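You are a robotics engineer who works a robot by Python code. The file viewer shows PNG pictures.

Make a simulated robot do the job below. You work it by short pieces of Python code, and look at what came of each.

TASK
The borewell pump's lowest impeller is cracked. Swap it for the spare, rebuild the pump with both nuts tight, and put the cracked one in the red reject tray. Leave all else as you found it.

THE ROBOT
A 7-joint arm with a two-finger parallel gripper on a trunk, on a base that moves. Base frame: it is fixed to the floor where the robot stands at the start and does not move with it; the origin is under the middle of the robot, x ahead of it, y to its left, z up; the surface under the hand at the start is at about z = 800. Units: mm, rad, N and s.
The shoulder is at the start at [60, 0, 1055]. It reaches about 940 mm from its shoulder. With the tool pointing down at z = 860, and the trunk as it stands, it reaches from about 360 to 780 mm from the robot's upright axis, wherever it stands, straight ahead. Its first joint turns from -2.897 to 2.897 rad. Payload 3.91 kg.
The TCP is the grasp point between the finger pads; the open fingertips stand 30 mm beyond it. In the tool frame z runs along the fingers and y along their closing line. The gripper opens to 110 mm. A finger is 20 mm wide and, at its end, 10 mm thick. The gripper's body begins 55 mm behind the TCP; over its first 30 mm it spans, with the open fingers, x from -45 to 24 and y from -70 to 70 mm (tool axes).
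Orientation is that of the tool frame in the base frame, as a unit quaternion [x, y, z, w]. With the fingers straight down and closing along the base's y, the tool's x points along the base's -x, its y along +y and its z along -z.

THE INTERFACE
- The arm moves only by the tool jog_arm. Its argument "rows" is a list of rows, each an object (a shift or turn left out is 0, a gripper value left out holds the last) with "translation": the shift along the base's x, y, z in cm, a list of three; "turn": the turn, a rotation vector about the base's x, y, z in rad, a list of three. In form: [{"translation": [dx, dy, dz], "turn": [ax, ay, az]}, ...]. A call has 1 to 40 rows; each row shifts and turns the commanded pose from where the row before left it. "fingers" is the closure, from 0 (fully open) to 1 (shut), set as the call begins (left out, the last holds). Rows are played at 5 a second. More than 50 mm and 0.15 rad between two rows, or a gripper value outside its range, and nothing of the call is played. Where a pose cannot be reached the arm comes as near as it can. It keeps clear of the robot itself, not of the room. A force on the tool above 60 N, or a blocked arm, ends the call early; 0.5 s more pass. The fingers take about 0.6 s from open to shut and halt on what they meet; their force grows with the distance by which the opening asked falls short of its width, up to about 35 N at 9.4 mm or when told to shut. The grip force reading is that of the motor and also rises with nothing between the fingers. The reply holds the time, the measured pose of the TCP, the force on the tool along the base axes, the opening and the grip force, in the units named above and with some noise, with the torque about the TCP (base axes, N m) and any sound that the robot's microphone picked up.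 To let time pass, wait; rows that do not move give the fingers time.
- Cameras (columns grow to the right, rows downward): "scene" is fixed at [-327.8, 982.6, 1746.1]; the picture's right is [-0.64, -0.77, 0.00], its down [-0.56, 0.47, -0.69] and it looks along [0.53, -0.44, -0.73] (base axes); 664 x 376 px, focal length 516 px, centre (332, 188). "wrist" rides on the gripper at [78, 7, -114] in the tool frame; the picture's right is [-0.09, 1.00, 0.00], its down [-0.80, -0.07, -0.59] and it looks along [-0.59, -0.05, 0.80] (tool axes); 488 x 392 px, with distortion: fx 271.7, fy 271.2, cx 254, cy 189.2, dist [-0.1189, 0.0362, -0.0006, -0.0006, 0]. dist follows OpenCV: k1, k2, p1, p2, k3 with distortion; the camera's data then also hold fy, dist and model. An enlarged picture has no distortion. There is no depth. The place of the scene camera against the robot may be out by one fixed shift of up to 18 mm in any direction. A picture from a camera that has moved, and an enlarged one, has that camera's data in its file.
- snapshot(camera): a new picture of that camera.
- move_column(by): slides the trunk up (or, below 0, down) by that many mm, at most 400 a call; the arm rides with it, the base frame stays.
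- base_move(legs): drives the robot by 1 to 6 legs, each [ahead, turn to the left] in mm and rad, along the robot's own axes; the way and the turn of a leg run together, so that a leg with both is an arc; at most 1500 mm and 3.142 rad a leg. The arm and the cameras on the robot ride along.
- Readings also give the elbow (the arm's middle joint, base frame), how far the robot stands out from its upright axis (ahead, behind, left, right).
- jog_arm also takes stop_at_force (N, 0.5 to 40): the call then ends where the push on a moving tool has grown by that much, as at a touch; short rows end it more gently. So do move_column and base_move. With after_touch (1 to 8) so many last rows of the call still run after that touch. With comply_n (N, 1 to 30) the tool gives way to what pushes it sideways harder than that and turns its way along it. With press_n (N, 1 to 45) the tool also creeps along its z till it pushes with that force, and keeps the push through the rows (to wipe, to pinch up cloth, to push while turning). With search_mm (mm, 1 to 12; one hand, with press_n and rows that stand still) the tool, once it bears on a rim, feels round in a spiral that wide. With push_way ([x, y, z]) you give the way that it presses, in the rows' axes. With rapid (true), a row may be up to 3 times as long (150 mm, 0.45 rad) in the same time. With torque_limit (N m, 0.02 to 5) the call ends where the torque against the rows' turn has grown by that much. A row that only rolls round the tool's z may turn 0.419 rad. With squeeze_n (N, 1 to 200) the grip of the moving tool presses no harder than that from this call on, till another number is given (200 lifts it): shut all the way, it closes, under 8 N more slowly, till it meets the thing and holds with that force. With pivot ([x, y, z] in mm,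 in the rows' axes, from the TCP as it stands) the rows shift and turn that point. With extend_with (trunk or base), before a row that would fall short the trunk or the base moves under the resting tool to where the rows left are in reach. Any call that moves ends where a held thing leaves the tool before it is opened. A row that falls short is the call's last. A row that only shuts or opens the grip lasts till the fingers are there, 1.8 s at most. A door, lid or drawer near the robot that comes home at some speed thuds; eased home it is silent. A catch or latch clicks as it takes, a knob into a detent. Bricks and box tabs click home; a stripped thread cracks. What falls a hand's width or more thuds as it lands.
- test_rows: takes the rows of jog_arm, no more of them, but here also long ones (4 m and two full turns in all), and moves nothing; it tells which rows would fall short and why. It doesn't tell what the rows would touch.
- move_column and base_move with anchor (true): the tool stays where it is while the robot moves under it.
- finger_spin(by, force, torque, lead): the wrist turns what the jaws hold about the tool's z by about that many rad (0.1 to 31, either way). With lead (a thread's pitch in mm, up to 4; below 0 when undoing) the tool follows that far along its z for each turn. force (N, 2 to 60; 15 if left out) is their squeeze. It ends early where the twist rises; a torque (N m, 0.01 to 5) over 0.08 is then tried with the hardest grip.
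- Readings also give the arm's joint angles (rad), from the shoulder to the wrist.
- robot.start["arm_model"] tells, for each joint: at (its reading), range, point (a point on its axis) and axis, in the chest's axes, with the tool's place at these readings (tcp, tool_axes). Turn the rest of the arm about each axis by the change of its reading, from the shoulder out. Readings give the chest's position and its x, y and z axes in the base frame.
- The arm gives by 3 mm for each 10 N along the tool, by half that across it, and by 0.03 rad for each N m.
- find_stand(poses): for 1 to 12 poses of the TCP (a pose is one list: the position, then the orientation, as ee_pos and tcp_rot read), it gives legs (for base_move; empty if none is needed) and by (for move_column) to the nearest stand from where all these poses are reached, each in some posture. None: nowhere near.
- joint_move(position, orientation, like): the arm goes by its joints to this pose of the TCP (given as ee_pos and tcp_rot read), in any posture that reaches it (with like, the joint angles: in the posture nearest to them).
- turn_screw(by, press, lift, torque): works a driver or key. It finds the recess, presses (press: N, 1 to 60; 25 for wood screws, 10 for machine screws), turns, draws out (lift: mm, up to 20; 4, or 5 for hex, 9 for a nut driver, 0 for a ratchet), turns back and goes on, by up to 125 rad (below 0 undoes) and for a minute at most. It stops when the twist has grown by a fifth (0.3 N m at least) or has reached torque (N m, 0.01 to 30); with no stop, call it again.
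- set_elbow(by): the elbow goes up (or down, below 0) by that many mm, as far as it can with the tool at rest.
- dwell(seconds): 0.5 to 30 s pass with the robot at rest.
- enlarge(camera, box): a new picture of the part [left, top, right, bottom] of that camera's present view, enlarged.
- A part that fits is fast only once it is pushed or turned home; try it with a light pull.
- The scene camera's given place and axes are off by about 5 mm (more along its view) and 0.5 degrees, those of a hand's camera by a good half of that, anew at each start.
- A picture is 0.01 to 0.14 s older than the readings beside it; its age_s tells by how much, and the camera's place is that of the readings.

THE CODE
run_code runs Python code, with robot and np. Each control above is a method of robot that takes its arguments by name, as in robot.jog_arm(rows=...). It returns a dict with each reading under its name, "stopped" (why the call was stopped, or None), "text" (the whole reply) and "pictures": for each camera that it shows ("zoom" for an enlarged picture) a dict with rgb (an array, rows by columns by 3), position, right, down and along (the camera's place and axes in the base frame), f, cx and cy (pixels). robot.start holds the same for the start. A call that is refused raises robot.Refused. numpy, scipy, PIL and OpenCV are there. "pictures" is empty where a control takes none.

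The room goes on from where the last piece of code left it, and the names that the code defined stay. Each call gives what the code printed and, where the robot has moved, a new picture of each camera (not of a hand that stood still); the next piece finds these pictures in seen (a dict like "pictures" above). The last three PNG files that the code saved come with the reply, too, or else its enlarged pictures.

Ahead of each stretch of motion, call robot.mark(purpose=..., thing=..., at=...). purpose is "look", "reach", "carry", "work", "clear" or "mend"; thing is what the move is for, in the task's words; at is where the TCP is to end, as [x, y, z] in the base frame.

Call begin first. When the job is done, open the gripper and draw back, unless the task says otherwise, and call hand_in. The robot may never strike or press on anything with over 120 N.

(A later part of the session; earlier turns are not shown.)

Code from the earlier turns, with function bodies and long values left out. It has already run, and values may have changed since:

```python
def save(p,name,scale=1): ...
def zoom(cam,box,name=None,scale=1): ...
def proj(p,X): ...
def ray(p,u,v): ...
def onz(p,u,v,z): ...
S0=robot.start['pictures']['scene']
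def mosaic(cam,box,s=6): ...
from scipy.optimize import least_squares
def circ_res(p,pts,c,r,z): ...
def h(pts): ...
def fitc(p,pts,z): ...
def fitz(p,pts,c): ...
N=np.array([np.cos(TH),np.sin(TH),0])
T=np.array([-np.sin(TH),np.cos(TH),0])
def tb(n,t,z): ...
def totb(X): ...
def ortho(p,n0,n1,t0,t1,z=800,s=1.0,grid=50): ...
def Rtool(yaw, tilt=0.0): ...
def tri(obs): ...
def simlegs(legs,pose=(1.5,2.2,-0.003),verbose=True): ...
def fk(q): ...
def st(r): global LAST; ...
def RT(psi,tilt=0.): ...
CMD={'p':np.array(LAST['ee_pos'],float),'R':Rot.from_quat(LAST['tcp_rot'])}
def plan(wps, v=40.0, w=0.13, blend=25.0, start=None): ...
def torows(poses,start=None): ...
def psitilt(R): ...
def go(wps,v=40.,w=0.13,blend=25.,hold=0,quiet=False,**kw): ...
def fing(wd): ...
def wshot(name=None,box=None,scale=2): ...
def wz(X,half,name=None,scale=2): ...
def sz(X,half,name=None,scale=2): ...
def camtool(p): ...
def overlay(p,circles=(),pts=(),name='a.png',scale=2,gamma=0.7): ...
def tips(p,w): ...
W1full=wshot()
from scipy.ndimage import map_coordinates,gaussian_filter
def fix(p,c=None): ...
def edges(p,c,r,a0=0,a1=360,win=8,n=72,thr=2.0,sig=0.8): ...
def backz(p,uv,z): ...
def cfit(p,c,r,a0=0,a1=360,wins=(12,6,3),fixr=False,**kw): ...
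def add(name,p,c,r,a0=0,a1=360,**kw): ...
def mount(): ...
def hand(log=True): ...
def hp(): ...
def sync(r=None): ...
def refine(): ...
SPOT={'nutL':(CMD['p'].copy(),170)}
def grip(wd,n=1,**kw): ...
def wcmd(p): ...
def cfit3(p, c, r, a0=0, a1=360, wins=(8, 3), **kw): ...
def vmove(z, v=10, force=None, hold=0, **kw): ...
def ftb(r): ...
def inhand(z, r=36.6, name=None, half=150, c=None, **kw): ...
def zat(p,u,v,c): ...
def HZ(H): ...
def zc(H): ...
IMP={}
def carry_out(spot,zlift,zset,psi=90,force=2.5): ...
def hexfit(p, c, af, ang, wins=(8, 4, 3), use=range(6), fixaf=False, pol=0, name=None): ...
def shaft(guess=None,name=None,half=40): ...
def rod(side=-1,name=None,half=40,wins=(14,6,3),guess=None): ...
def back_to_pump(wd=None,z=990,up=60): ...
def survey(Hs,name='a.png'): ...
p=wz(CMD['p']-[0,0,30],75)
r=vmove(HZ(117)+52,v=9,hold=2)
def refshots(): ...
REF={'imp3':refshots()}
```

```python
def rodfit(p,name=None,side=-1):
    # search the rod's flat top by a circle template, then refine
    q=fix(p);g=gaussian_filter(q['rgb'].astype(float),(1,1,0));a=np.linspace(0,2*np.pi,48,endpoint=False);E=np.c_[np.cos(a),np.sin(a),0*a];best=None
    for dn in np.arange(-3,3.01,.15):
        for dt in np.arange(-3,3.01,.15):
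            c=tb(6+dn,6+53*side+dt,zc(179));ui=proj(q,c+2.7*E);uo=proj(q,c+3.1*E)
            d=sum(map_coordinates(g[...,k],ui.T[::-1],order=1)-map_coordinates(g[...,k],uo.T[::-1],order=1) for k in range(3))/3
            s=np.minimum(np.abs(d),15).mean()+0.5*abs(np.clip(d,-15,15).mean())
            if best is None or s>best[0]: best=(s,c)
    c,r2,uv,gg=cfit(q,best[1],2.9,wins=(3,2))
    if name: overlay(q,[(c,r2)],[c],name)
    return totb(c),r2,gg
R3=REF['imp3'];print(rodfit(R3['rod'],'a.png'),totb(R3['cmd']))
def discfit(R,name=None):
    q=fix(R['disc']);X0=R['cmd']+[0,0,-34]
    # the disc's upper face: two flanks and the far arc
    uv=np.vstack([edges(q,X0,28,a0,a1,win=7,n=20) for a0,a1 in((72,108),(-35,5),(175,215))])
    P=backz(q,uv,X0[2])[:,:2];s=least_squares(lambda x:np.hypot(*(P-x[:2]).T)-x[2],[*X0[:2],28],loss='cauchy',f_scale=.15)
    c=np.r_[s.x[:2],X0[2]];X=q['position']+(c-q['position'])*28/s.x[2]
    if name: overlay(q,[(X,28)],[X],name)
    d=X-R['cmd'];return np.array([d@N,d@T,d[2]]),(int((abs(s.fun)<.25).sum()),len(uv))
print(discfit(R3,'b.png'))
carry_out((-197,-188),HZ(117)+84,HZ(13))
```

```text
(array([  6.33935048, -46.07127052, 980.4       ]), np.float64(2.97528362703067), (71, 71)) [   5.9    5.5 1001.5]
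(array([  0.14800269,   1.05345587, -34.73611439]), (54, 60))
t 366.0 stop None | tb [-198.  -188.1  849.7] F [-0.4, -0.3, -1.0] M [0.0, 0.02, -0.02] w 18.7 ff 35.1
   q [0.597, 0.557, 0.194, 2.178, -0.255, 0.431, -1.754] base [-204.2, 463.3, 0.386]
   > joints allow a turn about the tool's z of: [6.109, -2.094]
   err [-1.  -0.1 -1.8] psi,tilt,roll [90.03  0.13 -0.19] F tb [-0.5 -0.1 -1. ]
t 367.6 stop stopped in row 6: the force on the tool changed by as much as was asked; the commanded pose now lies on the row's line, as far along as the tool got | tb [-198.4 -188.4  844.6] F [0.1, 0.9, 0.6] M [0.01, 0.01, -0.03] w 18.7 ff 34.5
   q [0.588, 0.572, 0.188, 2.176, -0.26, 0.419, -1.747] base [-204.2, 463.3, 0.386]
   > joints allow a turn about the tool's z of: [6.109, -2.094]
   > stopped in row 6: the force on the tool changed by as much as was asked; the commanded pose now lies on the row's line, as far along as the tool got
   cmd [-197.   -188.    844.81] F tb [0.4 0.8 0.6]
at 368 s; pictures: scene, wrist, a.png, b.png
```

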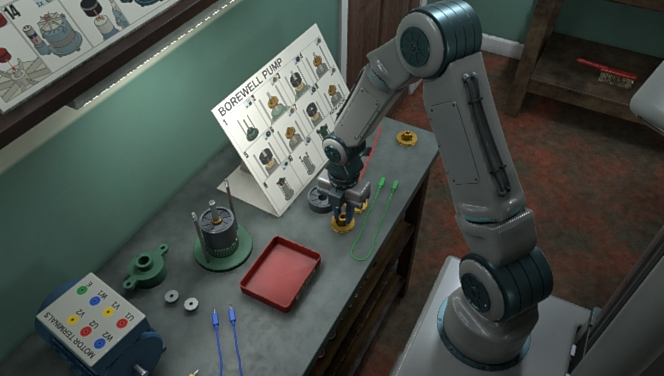

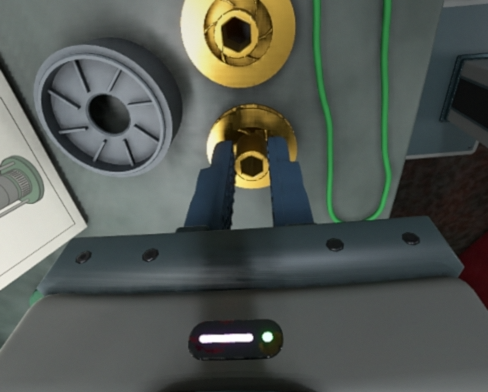

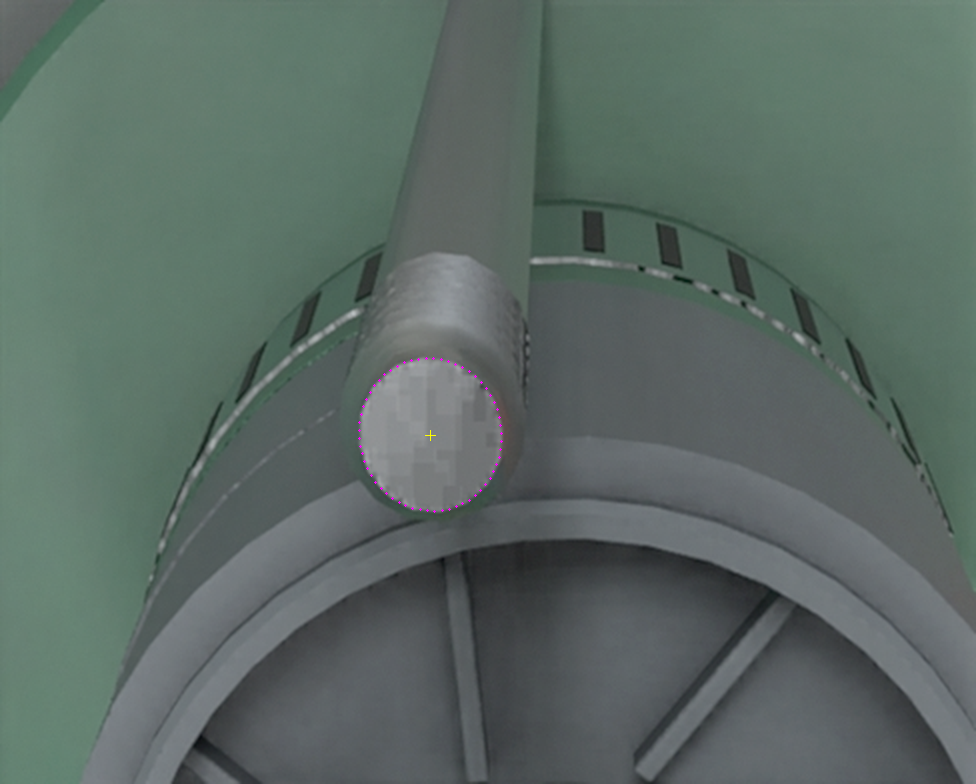

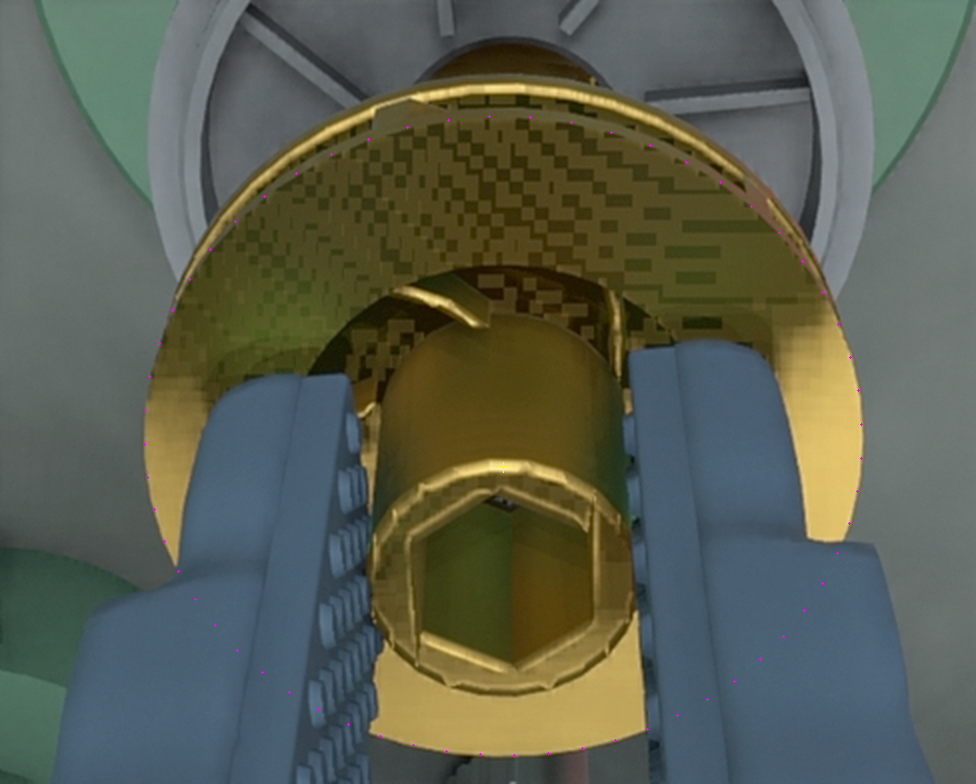

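```python
SPOT['imp3']=(CMD['p'].copy(),90)
robot.mark(purpose='clear',thing='third impeller',at=tb(-197,-188,890).tolist())
grip(34)
robot.mark(purpose='reach',thing='middle bowl',at=tb(6,4,HZ(85)).tolist())
back_to_pump(86,960)
W=wz(tb(6,7,zc(104)),110,'a.png');q=fix(wcmd(W))
X,g=cfit3(q,tb(6,6,zc(104)),36.5,wins=(12,4,3));X=totb(X);print(X.round(2),g)
print(rodfit(wcmd(wz(tb(6,-47,zc(179)),40))))
sz(tb(0,15,985),55,'b.png');
```

```text
t 368.2 stop None | tb [-198.4 -188.3  844.5] F [0.3, 0.3, 0.3] M [0.03, 0.01, 0.05] w 33.7 ff 0.0
   q [0.588, 0.572, 0.188, 2.176, -0.26, 0.419, -1.747] base [-204.2, 463.3, 0.386]
   > mean force: [-0.22, -0.11, 0.19]
   > joints allow a turn about the tool's z of: [6.109, -2.094]
t 371.5 stop None | tb [  7.9   5.9 960.4] F [0.0, 0.3, -0.3] M [0.02, 0.01, 0.01] w 86.0 ff 0.1
   q [0.171, 0.696, 0.319, 1.491, -0.243, 1.0, -1.346] base [-204.2, 463.3, 0.386]
   > mean force: [0.3, 0.41, -0.44]
   > joints allow a turn about the tool's z of: [5.236, -2.094]
   err [ 1.9 -0.1  0.4] psi,tilt,roll [90.03  0.26 -0.38] F tb [ 0.1  0.3 -0.3]
[  4.69   8.   895.92] (28, 55)
(array([  4.90404888, -46.9488485 , 980.4       ]), np.float64(2.9309270243331262), (54, 54))
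at 371 s; pictures: scene, wrist, a.png, b.png
```

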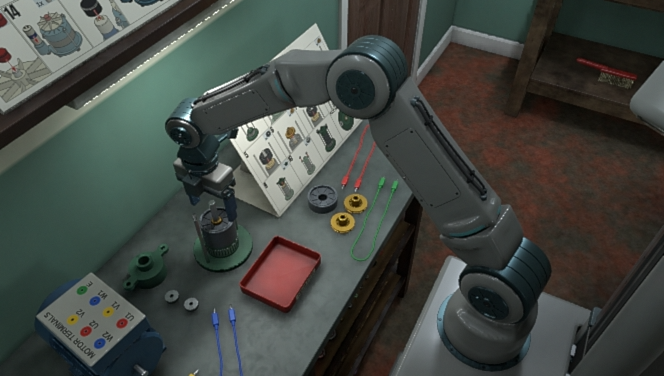

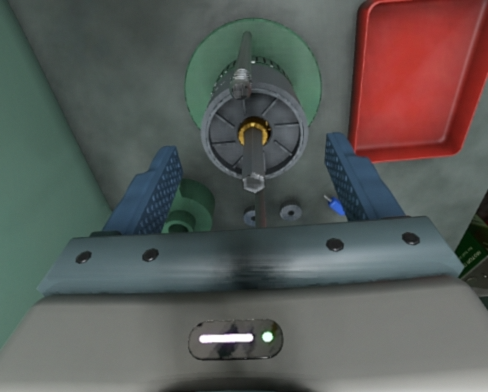

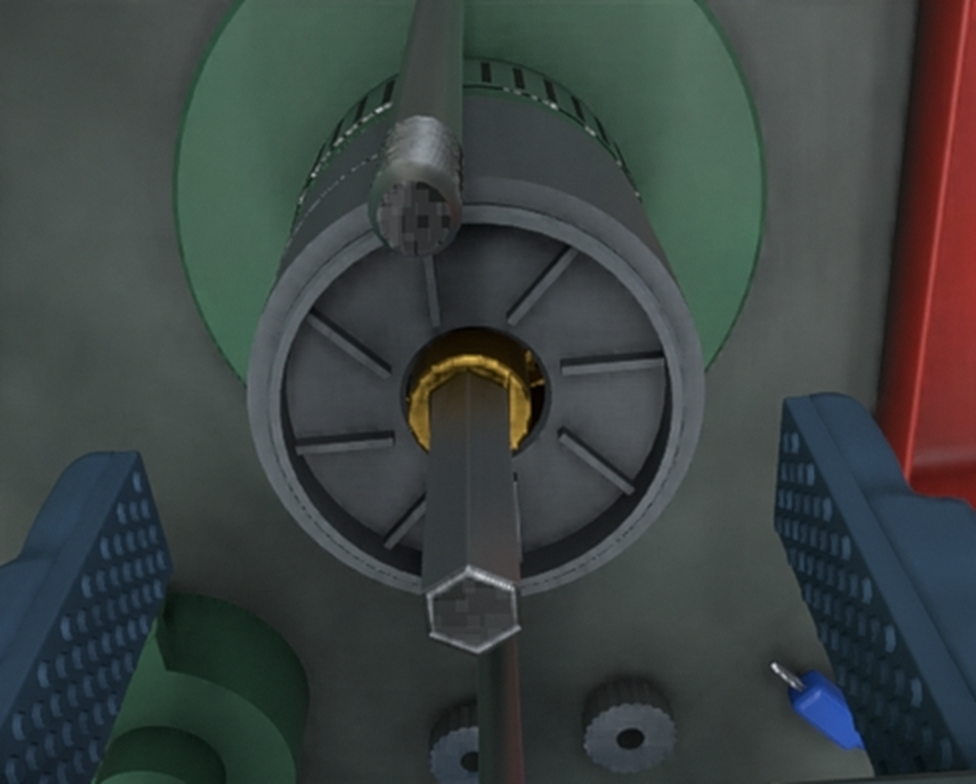

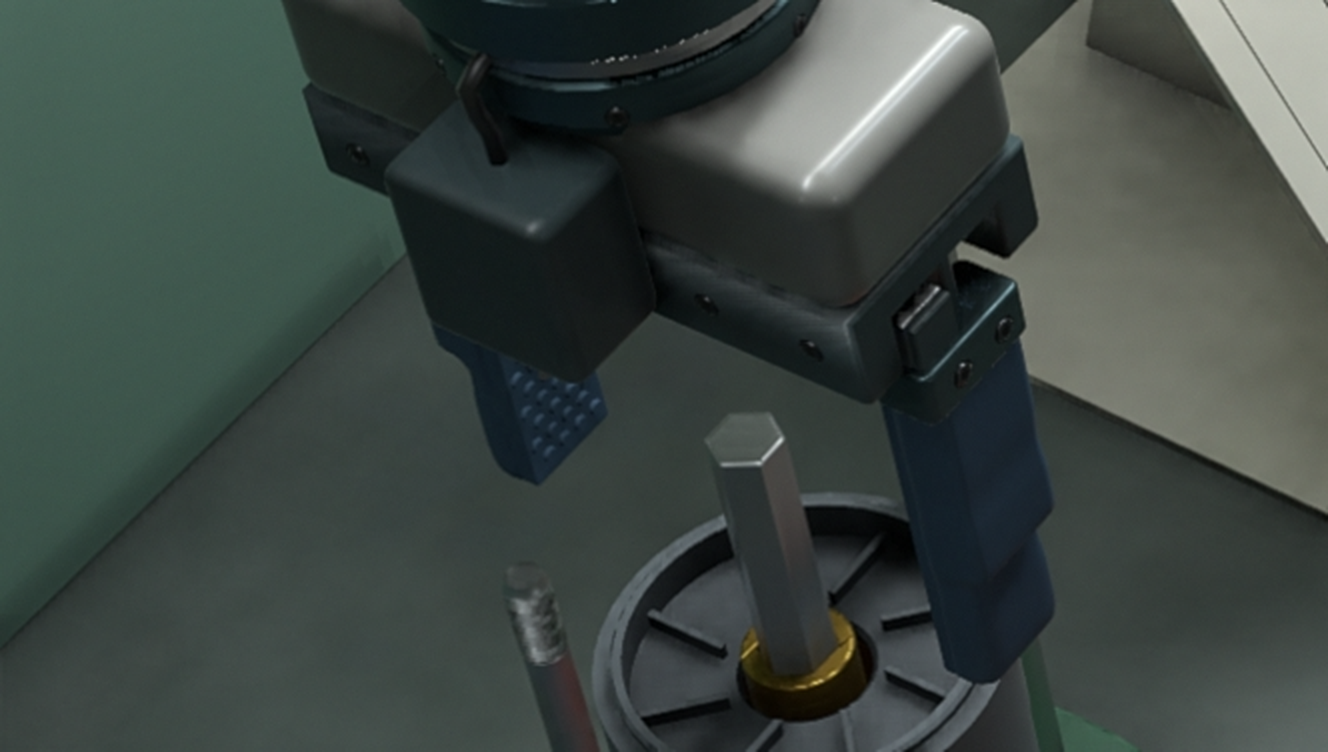

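```python
X,g=cfit3(q,tb(4.1,5.7,zc(104)),36.5,wins=(4,3));X=totb(X);print(X.round(2),g)
assert abs(X[0]-4.2)<1 and abs(X[1]-5.7)<1.3
r=go([(tb(X[0],X[1]-2,HZ(101)),RT(90))],v=14)
r=vmove(HZ(86),v=5,force=4)
assert not r['stopped']
robot.mark(purpose='carry',thing='middle bowl',at=tb(-122,-146,840).tolist())
r=grip(0,3);print(ftb(r))
d=inhand(-13,36.5,half=130,name='b.png',c=CMD['p']+2*T+[0,0,-13],wins=(5,3))
sz(tb(0,15,960),55,'a.png');
r=vmove(HZ(86)+22,v=6,hold=0)
carry_out((-122,-146),HZ(86)+112,HZ(8))
```

```text
[  4.49   6.01 905.1 ] (65, 66)
t 372.7 stop None | tb [  5.1   4.5 933.3] F [-0.2, 0.3, -1.1] M [-0.02, -0.01, -0.03] w 86.0 ff 0.0
   q [0.171, 0.726, 0.311, 1.52, -0.255, 0.941, -1.339] base [-204.2, 463.3, 0.386]
   > joints allow a turn about the tool's z of: [5.236, -2.094]
   err [ 0.6  0.5 -0.2] psi,tilt,roll [90.03  0.26 -0.38] F tb [-0.1  0.4 -1.1]
t 374.2 stop None | tb [  4.3   3.9 919. ] F [-0.4, -0.3, 0.1] M [-0.02, 0.02, 0.0] w 86.0 ff 0.0
   q [0.168, 0.744, 0.305, 1.532, -0.26, 0.913, -1.333] base [-204.2, 463.3, 0.386]
   > joints allow a turn about the tool's z of: [5.236, -2.094]
   cmd [  4.49   4.01 918.5 ] F tb [-0.5 -0.1  0.1]
t 375.1 stop None | tb [  4.8   3.9 919.3] F [2.8, 0.7, 1.6] M [0.02, -0.06, -0.01] w 71.8 ff 35.4
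   q [0.169, 0.742, 0.305, 1.534, -0.26, 0.908, -1.333] base [-204.2, 463.3, 0.386]
   > mean force: [1.28, 0.55, 0.39]
   > joints allow a turn about the tool's z of: [5.236, -2.094]
[1.4 0.  0.4]
   in hand [  0.28   2.64 -14.34] (57, 59)
t 376.6 stop None | tb [  5.    4.6 941. ] F [0.3, -0.9, 0.0] M [-0.03, 0.02, 0.0] w 71.8 ff 35.2
   q [0.171, 0.712, 0.312, 1.522, -0.251, 0.951, -1.339] base [-204.2, 463.3, 0.386]
   > joints allow a turn about the tool's z of: [5.236, -2.094]
   cmd [  4.49   4.01 940.5 ] F tb [-0.  -0.9  0. ]
t 379.9 stop None | tb [-120.  -145.4  845.9] F [1.5, 0.0, 0.1] M [0.01, 0.0, -0.02] w 71.8 ff 35.4
   q [0.459, 0.66, 0.225, 1.976, -0.274, 0.538, -1.6] base [-204.2, 463.3, 0.386]
   > joints allow a turn about the tool's z of: [5.76, -2.094]
   err [ 2.   0.6 -0.6] psi,tilt,roll [89.88  0.13 -0.19] F tb [ 1.4 -0.5  0.1]
t 381.6 stop stopped in row 6: the force on the tool changed by as much as was asked; the commanded pose now lies on the row's line, as far along as the tool got | tb [-122.4 -146.7  842.9] F [-0.5, 0.7, 0.8] M [0.03, 0.05, 0.02] w 71.8 ff 34.4
   q [0.457, 0.667, 0.22, 1.983, -0.278, 0.525, -1.597] base [-204.2, 463.3, 0.386]
   > joints allow a turn about the tool's z of: [5.76, -2.094]
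   > stopped in row 6: the force on the tool changed by as much as was asked; the commanded pose now lies on the row's line, as far along as the tool got
   cmd [-122.   -146.    842.18] F tb [-0.2  0.8  0.8]
at 382 s; pictures: scene, wrist, b.png, a.png
```

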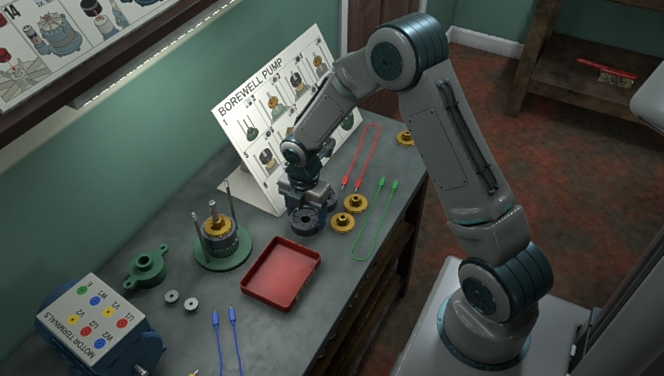

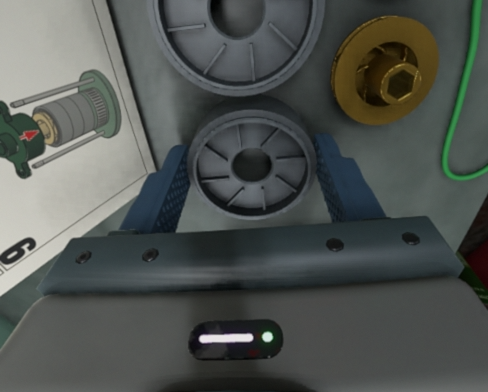

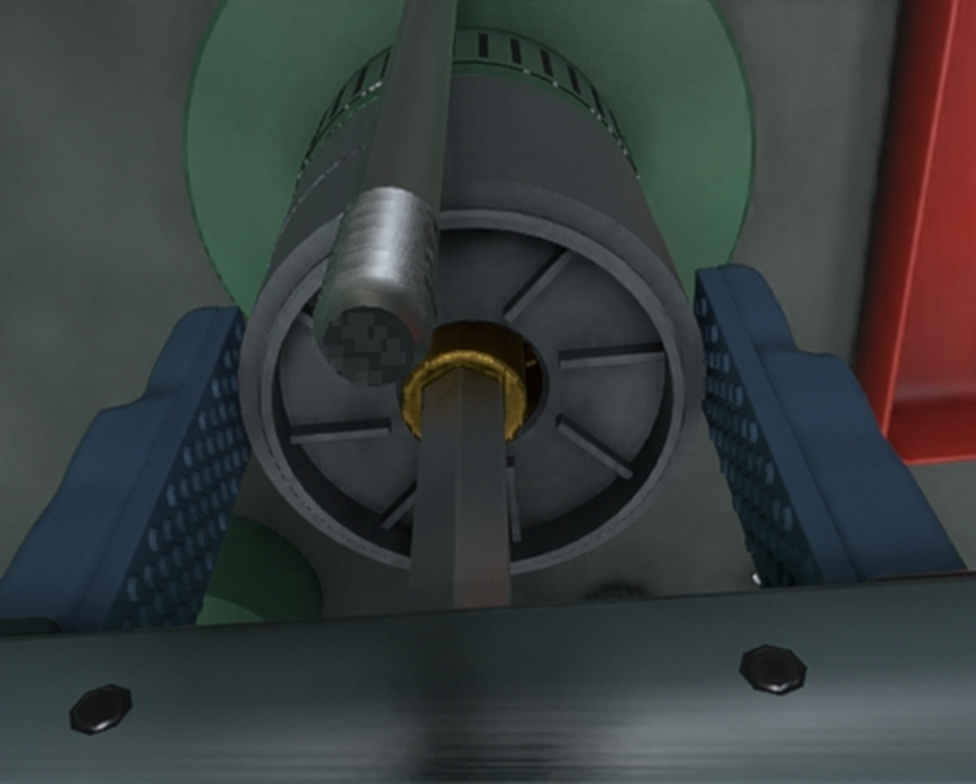

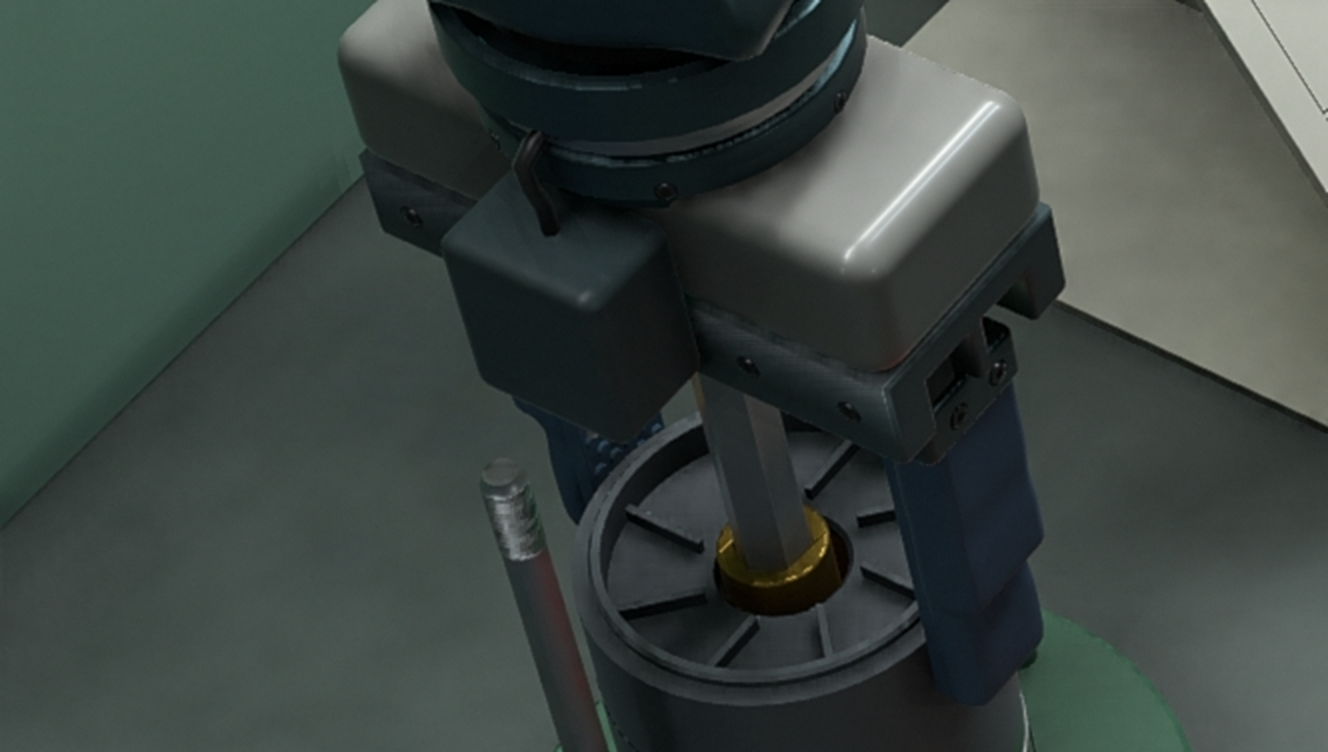

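```python
SPOT['bowl2']=(CMD['p'].copy(),90)
robot.mark(purpose='clear',thing='middle bowl',at=tb(-122,-146,890).tolist())
grip(83)
robot.mark(purpose='reach',thing='second impeller',at=tb(5,6,HZ(91)).tolist())
back_to_pump(None,975)
o=survey(78)
rd=rodfit(wcmd(wz(tb(6,-47,zc(179)),40)));print(rd)
C,af,a=shaft((5,5.7),'b.png')
```

```text
t 382.1 stop None | tb [-122.4 -146.6  842.7] F [-0.4, -0.2, -0.3] M [-0.02, 0.03, 0.0] w 83.1 ff 0.1
   q [0.457, 0.667, 0.22, 1.983, -0.278, 0.525, -1.597] base [-204.2, 463.3, 0.386]
   > mean force: [-0.04, -0.09, 0.38]
   > joints allow a turn about the tool's z of: [5.76, -2.094]
t 384.8 stop None | tb [  7.6   5.6 974.8] F [0.0, -0.8, 0.5] M [0.01, -0.02, -0.03] w 83.1 ff 0.1
   q [0.176, 0.677, 0.326, 1.48, -0.237, 1.028, -1.349] base [-204.2, 463.3, 0.386]
   > mean force: [0.53, -0.33, -0.49]
   > joints allow a turn about the tool's z of: [5.236, -2.094]
   err [ 1.6 -0.4 -0.2] psi,tilt,roll [90.03  0.13 -0.19] F tb [-0.3 -0.7  0.5]
   disc [  4.86   6.35 890.  ] (54, 60) H 88.6
   shoulder [  4.8    6.83 880.01] (63, 65) H 78.6
(array([  5.00083085, -45.91990503, 980.4       ]), np.float64(2.9752495063679274), (59, 59))
   shaft [  4.64   6.82 960.9 ] af 11.16 angle 0.4 (46, 46)
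at 385 s; pictures: scene, wrist, a.png, b.png
```

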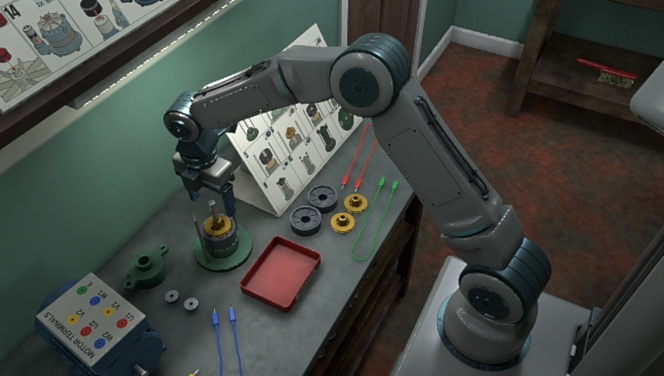

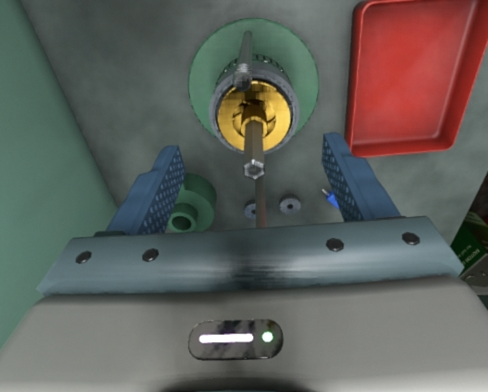

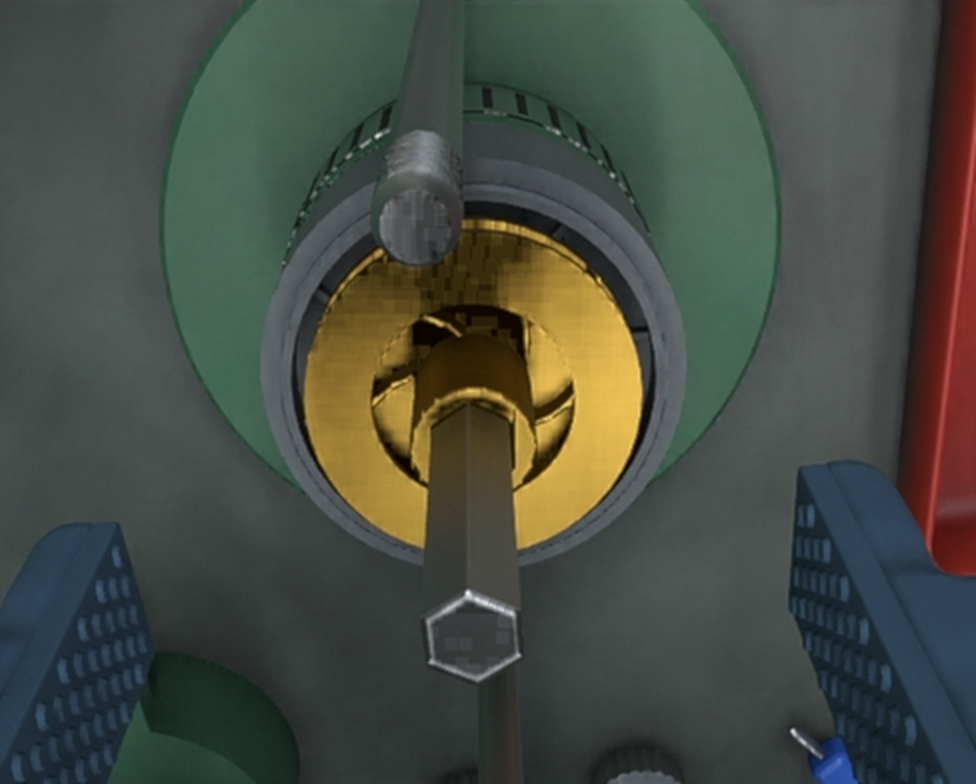

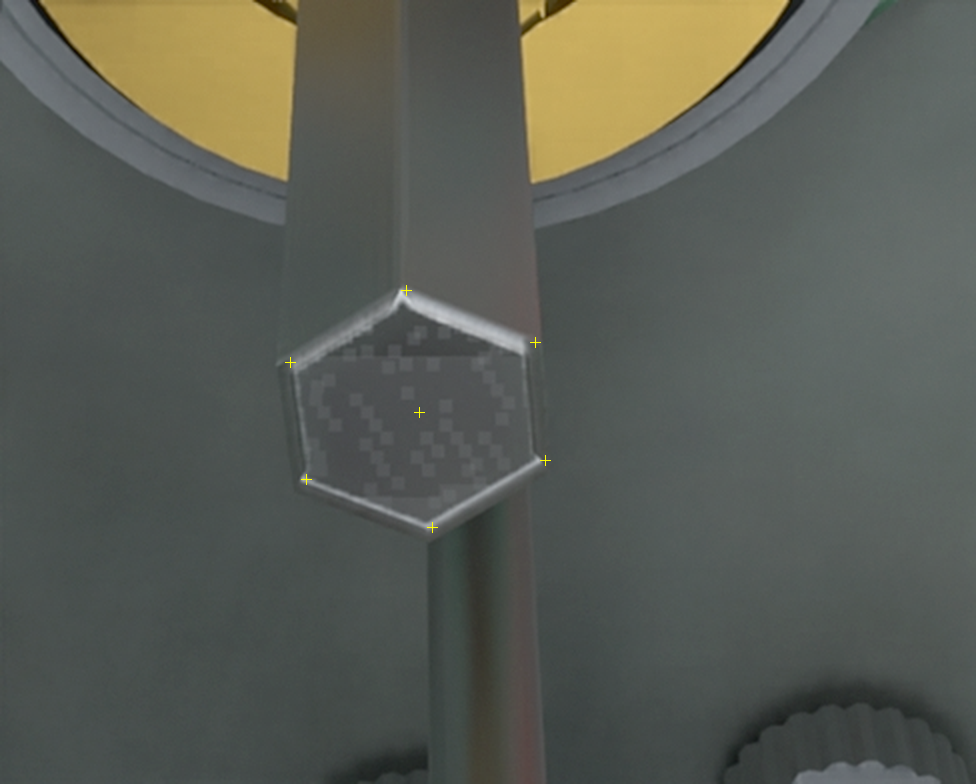

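```python
r=go([(tb(4.7,6.4,HZ(91.5)),RT(90))],v=12,fingers=fing(32))
robot.mark(purpose='carry',thing='second impeller',at=tb(-197,-113,845).tolist())
r=grip(0,3);print(ftb(r))
r=vmove(HZ(91.5)+78,v=10,hold=2)
R2=REF['imp2']=refshots()
print(rodfit(R2['rod']),totb(R2['cmd']),discfit(R2,'b.png'))
assert ftb(r)[2]<-0.4
carry_out((-197,-113),HZ(91.5)+110,HZ(13.5))
```

```text
t 386.5 stop None | tb [  5.    7.  924.1] F [0.1, 0.3, 0.6] M [-0.01, -0.03, -0.01] w 32.6 ff 0.1
   q [0.164, 0.738, 0.309, 1.529, -0.262, 0.92, -1.328] base [-204.2, 463.3, 0.386]
   > joints allow a turn about the tool's z of: [5.236, -2.094]
   err [0.3 0.6 0.1] psi,tilt,roll [90.03  0.13 -0.19] F tb [0.2 0.2 0.6]
t 387.4 stop None | tb [  5.2   8.  924.6] F [2.4, 0.8, 0.0] M [0.01, -0.06, 0.03] w 19.0 ff 35.8
   q [0.164, 0.738, 0.309, 1.527, -0.262, 0.92, -1.328] base [-204.2, 463.3, 0.386]
   > mean force: [1.46, 0.47, 0.3]
   > joints allow a turn about the tool's z of: [5.236, -2.094]
[ 1.5 -0.1  0.3]
t 390.0 stop None | tb [   6.4    6.3 1002.1] F [1.2, 0.7, -0.7] M [0.0, 0.01, 0.01] w 19.0 ff 35.5
   q [0.182, 0.642, 0.337, 1.457, -0.227, 1.084, -1.356] base [-204.2, 463.3, 0.386]
   > mean force: [0.03, 0.35, -0.65]
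   > joints allow a turn about the tool's z of: [5.236, -2.094]
   cmd [   4.7    6.4 1002. ] F tb [ 0.2  0.3 -0.6]
(array([  5.00934765, -46.5871219 , 980.4       ]), np.float64(2.94915845533326), (72, 72)) [   4.7    6.4 1002. ] (array([  0.23680301,  -0.25349399, -35.48815425]), (41, 44))
t 393.2 stop None | tb [-196.4 -114.1  851.9] F [0.2, 0.3, -0.2] M [-0.02, -0.02, -0.02] w 19.0 ff 34.7
   q [0.426, 0.522, 0.202, 2.251, -0.271, 0.394, -1.555] base [-204.2, 463.3, 0.386]
   > joints allow a turn about the tool's z of: [5.934, -2.269]
   err [ 0.6 -1.1 -0.1] psi,tilt,roll [90.03  0.13 -0.19] F tb [ 0.3  0.2 -0.2]
t 395.0 stop stopped in row 6: the force on the tool changed by as much as was asked; the commanded pose now lies on the row's line, as far along as the tool got | tb [-196.6 -113.8  845.9] F [0.4, 0.4, -0.3] M [-0.02, 0.01, 0.03] w 19.0 ff 35.1
   q [0.415, 0.539, 0.194, 2.251, -0.278, 0.377, -1.545] base [-204.2, 463.3, 0.386]
   > joints allow a turn about the tool's z of: [5.934, -2.269]
   > stopped in row 6: the force on the tool changed by as much as was asked; the commanded pose now lies on the row's line, as far along as the tool got
   cmd [-197. -113.  846.] F tb [ 0.5  0.2 -0.3]
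at 395 s; pictures: scene, wrist, b.png
```

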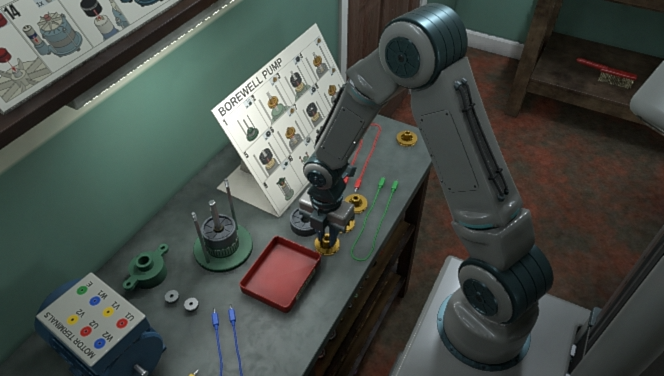

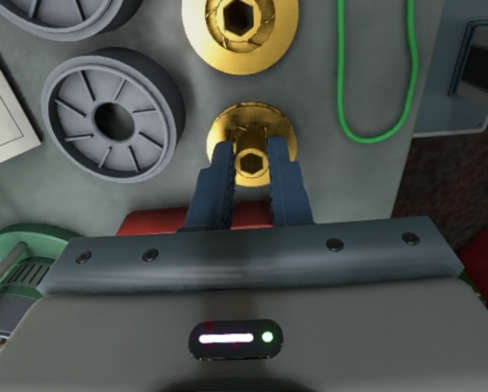

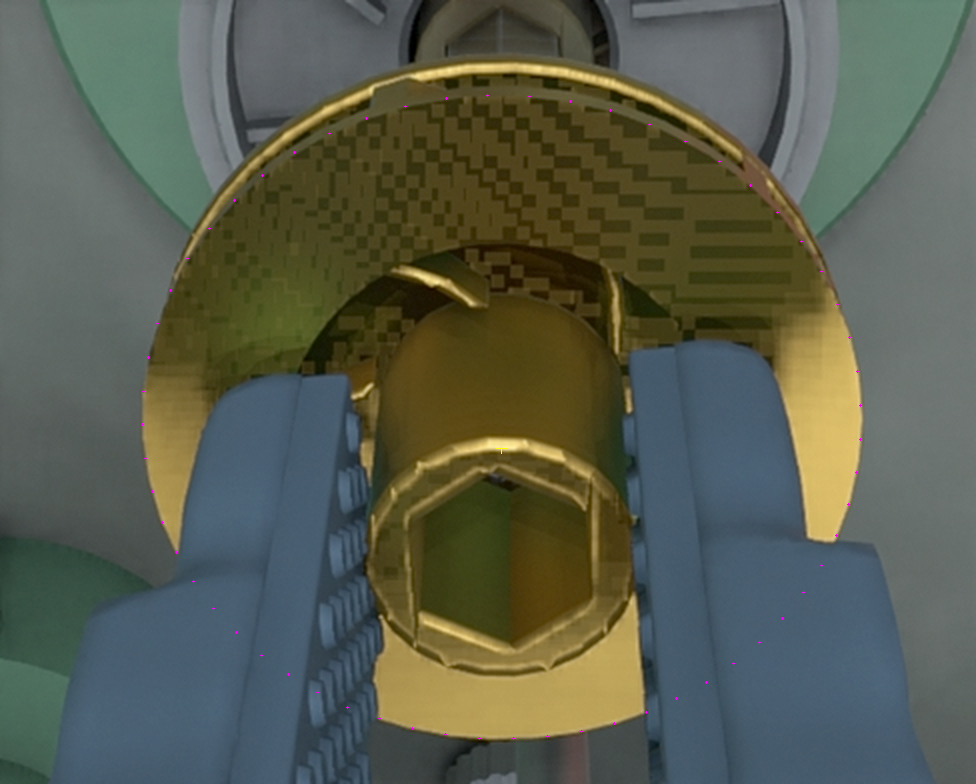

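```python
SPOT['imp2']=(CMD['p'].copy(),90)
def boxdist(P,lo,hi):
    d=np.maximum(np.maximum(np.array(lo)-P,P-np.array(hi)),0);return np.linalg.norm(d,axis=1)
def handboxes(w):
    B={'body':([-24,-70,-95],[24,70,-55]),'box':([-45,-22,-100],[-24,22,-55]),'flange':([-42,-42,-170],[42,42,-92]),'cam':([40,-18,-145],[100,32,-98]),'wrist':([-60,-60,-265],[60,60,-160])}
    for s in(-1,1):
        for nm,t,z0,z1,xw in(('tip',10,8,31,10),('fing',17,-55,8,12)):
            a,b=sorted([s*w/2,s*(w/2+t)]);B[nm+str(s)]=([-xw,a,z0],[xw,b,z1])
    return B
def gpose(psi,th,d,H,ax=(0,0)):
    R=RT(psi,th);g=tb(ax[0],ax[1],zc(H));return g-R.apply([0,0,31-d]),R
def clear(psi,th,d,H,ws,verbose=False):
    X,R=gpose(psi,th,d,H);out={}
    obst={'rodL':(np.array([tb(0,53,zc(x)) for x in np.arange(12,176,2)]),4.2),'rodR':(np.array([tb(0,-53,zc(x)) for x in np.arange(12,176,2)]),4.2),'shaft':(np.array([tb(0,0,zc(x)) for x in np.arange(80,155,2)]),7)}
    for w in ws:
        for bn,(lo,hi) in handboxes(w).items():
            for on,(P,r) in obst.items():
                if on=='shaft' and bn[:3] in('tip','fin'): continue
                c=boxdist(R.inv().apply(P-X),lo,hi).min()-r;out[(bn,on)]=min(out.get((bn,on),1e9),c)
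    k=sorted(out,key=out.get)[:3];return [(a[0]+'/'+a[1],round(out[a],1)) for a in k]
for phi in(15,20,25,30):
    for th in(55,60,65,70):
        print(phi,th,clear(90+phi,th,9,68,(72,86)))
for th in(30,45,60): print('front',th,clear(178,th,7,68,(72,76)))
for th in(25,30,35): print('hub',th,clear(170,th,6,72,(19,34)))
```

```text
15 55 [('body/rodL', np.float64(-4.2)), ('cam/rodL', np.float64(13.1)), ('flange/rodL', np.float64(13.9))]
15 60 [('body/rodL', np.float64(-0.6)), ('fing-1/rodL', np.float64(18.1)), ('cam/rodL', np.float64(18.5))]
15 65 [('body/rodL', np.float64(4.3)), ('fing-1/rodL', np.float64(18.1)), ('box/rodL', np.float64(24.5))]
15 70 [('body/rodL', np.float64(8.8)), ('fing-1/rodL', np.float64(18.1)), ('box/rodL', np.float64(25.2))]
20 55 [('body/rodL', np.float64(-4.2)), ('fing-1/rodL', np.float64(13.7)), ('cam/rodL', np.float64(14.2))]
20 60 [('body/rodL', np.float64(0.7)), ('fing-1/rodL', np.float64(13.7)), ('cam/rodL', np.float64(19.7))]
20 65 [('body/rodL', np.float64(5.6)), ('fing-1/rodL', np.float64(13.7)), ('cam/rodL', np.float64(25.9))]
20 70 [('body/rodL', np.float64(10.2)), ('fing-1/rodL', np.float64(13.7)), ('box/rodL', np.float64(26.6))]
25 55 [('body/rodL', np.float64(-2.9)), ('fing-1/rodL', np.float64(9.4)), ('cam/rodL', np.float64(16.1))]
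25 60 [('body/rodL', np.float64(2.5)), ('fing-1/rodL', np.float64(9.4)), ('cam/rodL', np.float64(21.6))]
25 65 [('body/rodL', np.float64(7.4)), ('fing-1/rodL', np.float64(9.4)), ('box/rodL', np.float64(27.7))]
25 70 [('fing-1/rodL', np.float64(9.4)), ('body/rodL', np.float64(11.9)), ('box/rodL', np.float64(28.3))]
30 55 [('body/rodL', np.float64(-0.8)), ('fing-1/rodL', np.float64(5.3)), ('cam/rodL', np.float64(19.0))]
30 60 [('body/rodL', np.float64(4.6)), ('fing-1/rodL', np.float64(5.3)), ('cam/rodL', np.float64(24.3))]
30 65 [('fing-1/rodL', np.float64(5.3)), ('body/rodL', np.float64(9.5)), ('tip-1/rodL', np.float64(26.3))]
30 70 [('fing-1/rodL', np.float64(5.3)), ('body/rodL', np.float64(14.1)), ('tip-1/rodL', np.float64(26.6))]
front 30 [('fing-1/rodL', np.float64(-4.2)), ('fing1/rodR', np.float64(-4.2)), ('tip-1/rodL', np.float64(0.8))]
front 45 [('fing-1/rodL', np.float64(-3.2)), ('fing1/rodR', np.float64(0.5)), ('tip1/rodR', np.float64(0.8))]
front 60 [('tip-1/rodL', np.float64(0.8)), ('tip1/rodR', np.float64(0.8)), ('fing-1/rodL', np.float64(1.8))]
hub 25 [('body/rodL', np.float64(-1.3)), ('body/shaft', np.float64(5.1)), ('fing-1/rodL', np.float64(14.0))]
hub 30 [('body/rodL', np.float64(5.8)), ('body/shaft', np.float64(12.2)), ('fing-1/rodL', np.float64(14.0))]
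hub 35 [('body/rodL', np.float64(12.8)), ('fing-1/rodL', np.float64(14.0)), ('fing1/rodR', np.float64(16.2))]
at 395 s; pictures: none, as the robot has not moved
```

```python
print(clear(116,64,9,69,(72,86)))
X,e=tri([(fix(W1full),467.5,236),(S0,93,273)]);print('terminal box far corner',totb(X).round(),e)
for uv in((145,315),(166,346),(143,375)): print(uv,totb(onz(S0,*uv,X[2])).round(),totb(onz(S0,*uv,870)).round())
AXc=(4.8,6.7)
G,RG=gpose(116,64,9,69,AXc);zt=RG.apply([0,0,1])
Gs,_=gpose(116,64,9,17,(-225,140))
wps=[(CMD['p']+[0,0,70],RT(90)),(tb(-140,50,975),RT(105,35)),(G-100*zt,RG),(G,RG),(G+[0,0,135],RG),(Gs+[0,0,120],RG),(Gs,RG)]
rows=torows(wps);print(robot.test_rows(rows=rows)['text'])
print(totb(G),totb(G-205*zt),totb(G-305*zt))
```

```text
[('body/rodL', np.float64(6.9)), ('fing-1/rodL', np.float64(8.6)), ('cam/rodL', np.float64(27.4))]
terminal box far corner [ 70. 249. 979.] [array([ 0.2, -3.1]), array([-1.2, -1.5])]
(145, 315) [-73. 269. 979.] [ -5. 235. 870.]
(166, 346) [-141.  294.  979.] [-82. 265. 870.]
(143, 375) [-142.  348.  979.] [-83. 326. 870.]
every row is in reach
[ -3.86811829  24.47227623 880.04416523] [-84.63922053 190.07757745 969.91025032] [-124.03975821  270.86065122 1013.747365  ]
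at 395 s; pictures: scene, wrist
```

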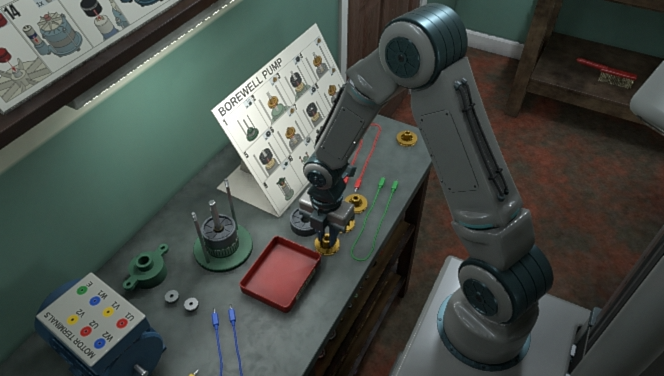

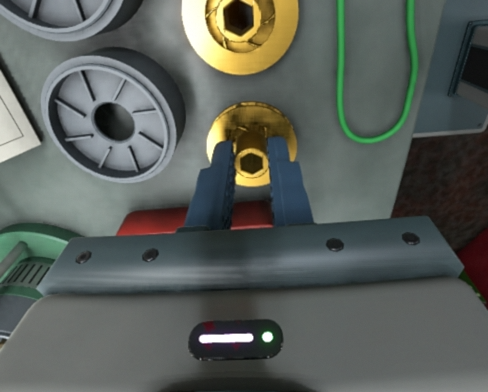

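```python
robot.mark(purpose='clear',thing='second impeller',at=tb(-197,-113,890).tolist())
grip(34)
robot.mark(purpose='reach',thing='lowest bowl',at=G.tolist())
r=go([(CMD['p']+[0,0,75],RT(90)),(tb(-130,0,1010),RT(104,32)),(G+[0,0,140],RG)],v=36,w=0.1,blend=25,hold=2,fingers=fing(86))
print(r['elbow'],totb(r['elbow']))
refine()
W=wz(tb(5,7,zc(100)),150,'a.png');q=fix(wcmd(W))
overlay(q,[(tb(*AXc,zc(78)),36.5),(tb(*AXc,zc(11)),65),(tb(AXc[0],AXc[1]+53,zc(179)),3),(tb(AXc[0],AXc[1]-53,zc(179)),3),(tb(*AXc,zc(160)),6.5)],name='a.png')
```

```text
t 395.5 stop None | tb [-196.6 -113.8  845.7] F [0.1, 0.1, -0.1] M [0.03, -0.01, 0.02] w 34.0 ff 0.0
   q [0.415, 0.539, 0.194, 2.251, -0.279, 0.375, -1.545] base [-204.2, 463.3, 0.386]
   > mean force: [0.22, -0.1, 0.39]
   > joints allow a turn about the tool's z of: [5.934, -2.269]
t 399.2 stop None | tb [  -3.4   24.4 1021.2] F [0.0, -0.2, 1.3] M [0.0, -0.01, 0.02] w 86.4 ff 0.0
   q [-0.354, 0.651, 0.066, 1.719, -1.288, 1.26, -0.827] base [-204.2, 463.3, 0.386]
   > mean force: [0.24, 0.29, -0.05]
   > joints allow a turn about the tool's z of: [3.84, -2.094]
   err [ 0.5 -0.1  1.2] psi,tilt,roll [115.67  63.93  -0.24] F tb [-0.1 -0.2  1.3]
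[41.1, 663.8, 1337.5] [-326.4432941    71.76388881 1337.5       ]
   cmd now [  -3.79   24.53 1020.24] [ 1.1594e+02  6.3990e+01 -5.0000e-02] n 5
at 399 s; pictures: scene, wrist, a.png
```

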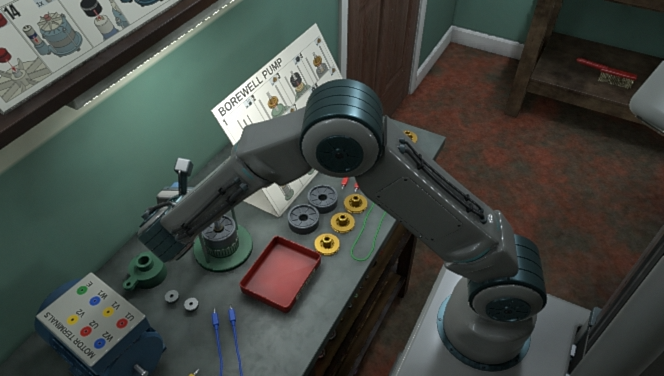

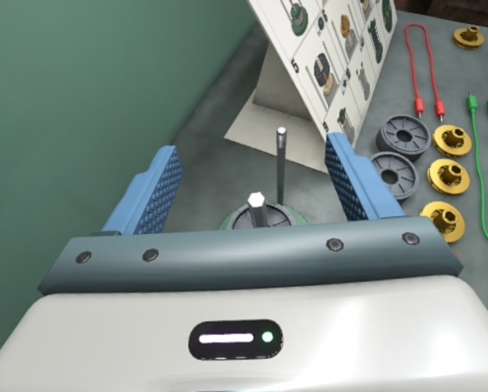

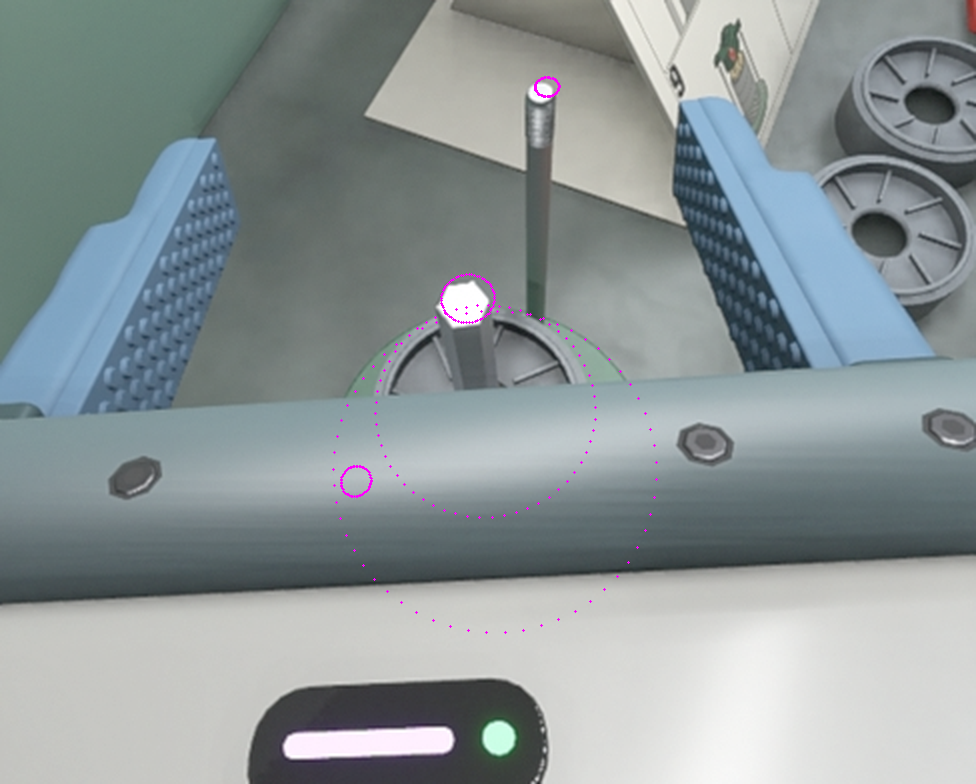

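```python
C,af,a=shaft((5.8,7.5),None)
G,RG=gpose(116,64,9,69,(C[0],C[1]))
r=go([(G+[0,0,75],RG)],v=16)
r=vmove(G[2]+30,v=5,force=4,hold=1)
W=wz(tb(5,7,zc(78)),130,None);q=fix(wcmd(W))
X,g=cfit3(q,tb(C[0],C[1],zc(78)),36.5,wins=(5,3));print(totb(X).round(2),g)
overlay(q,[(X,36.5),(tb(C[0],C[1]+53,zc(179)),3),(tb(C[0],C[1]-53,zc(179)),3)],tips(W,86),name='a.png')
sz(tb(0,100,920),110,'b.png');
```

```text
shaft [  5.35   8.28 960.9 ] af 10.88 angle 0.3 (49, 54)
t 400.8 stop None | tb [ -1.6  27.  955.7] F [0.9, 0.6, 0.1] M [0.0, 0.03, 0.0] w 86.4 ff 0.0
   q [-0.37, 0.773, 0.047, 1.724, -1.326, 1.218, -0.7] base [-204.2, 463.3, 0.386]
   > joints allow a turn about the tool's z of: [5.411, -2.269]
   err [1.7 1.  0.7] psi,tilt,roll [115.61  63.78  -0.14] F tb [1.1 0.2 0.1]
t 403.6 stop None | tb [ -2.4  27.8 910. ] F [-0.2, 0.4, -0.3] M [0.0, 0.0, 0.0] w 86.4 ff 0.0
   q [-0.38, 0.862, 0.033, 1.714, -1.353, 1.194, -0.62] base [-204.2, 463.3, 0.386]
   > joints allow a turn about the tool's z of: [3.665, -2.269]
   cmd [ -3.32  26.05 910.04] F tb [-0.   0.4 -0.3]
[  4.81   8.14 880.65] (54, 56)
at 404 s; pictures: scene, wrist, a.png, b.png
```

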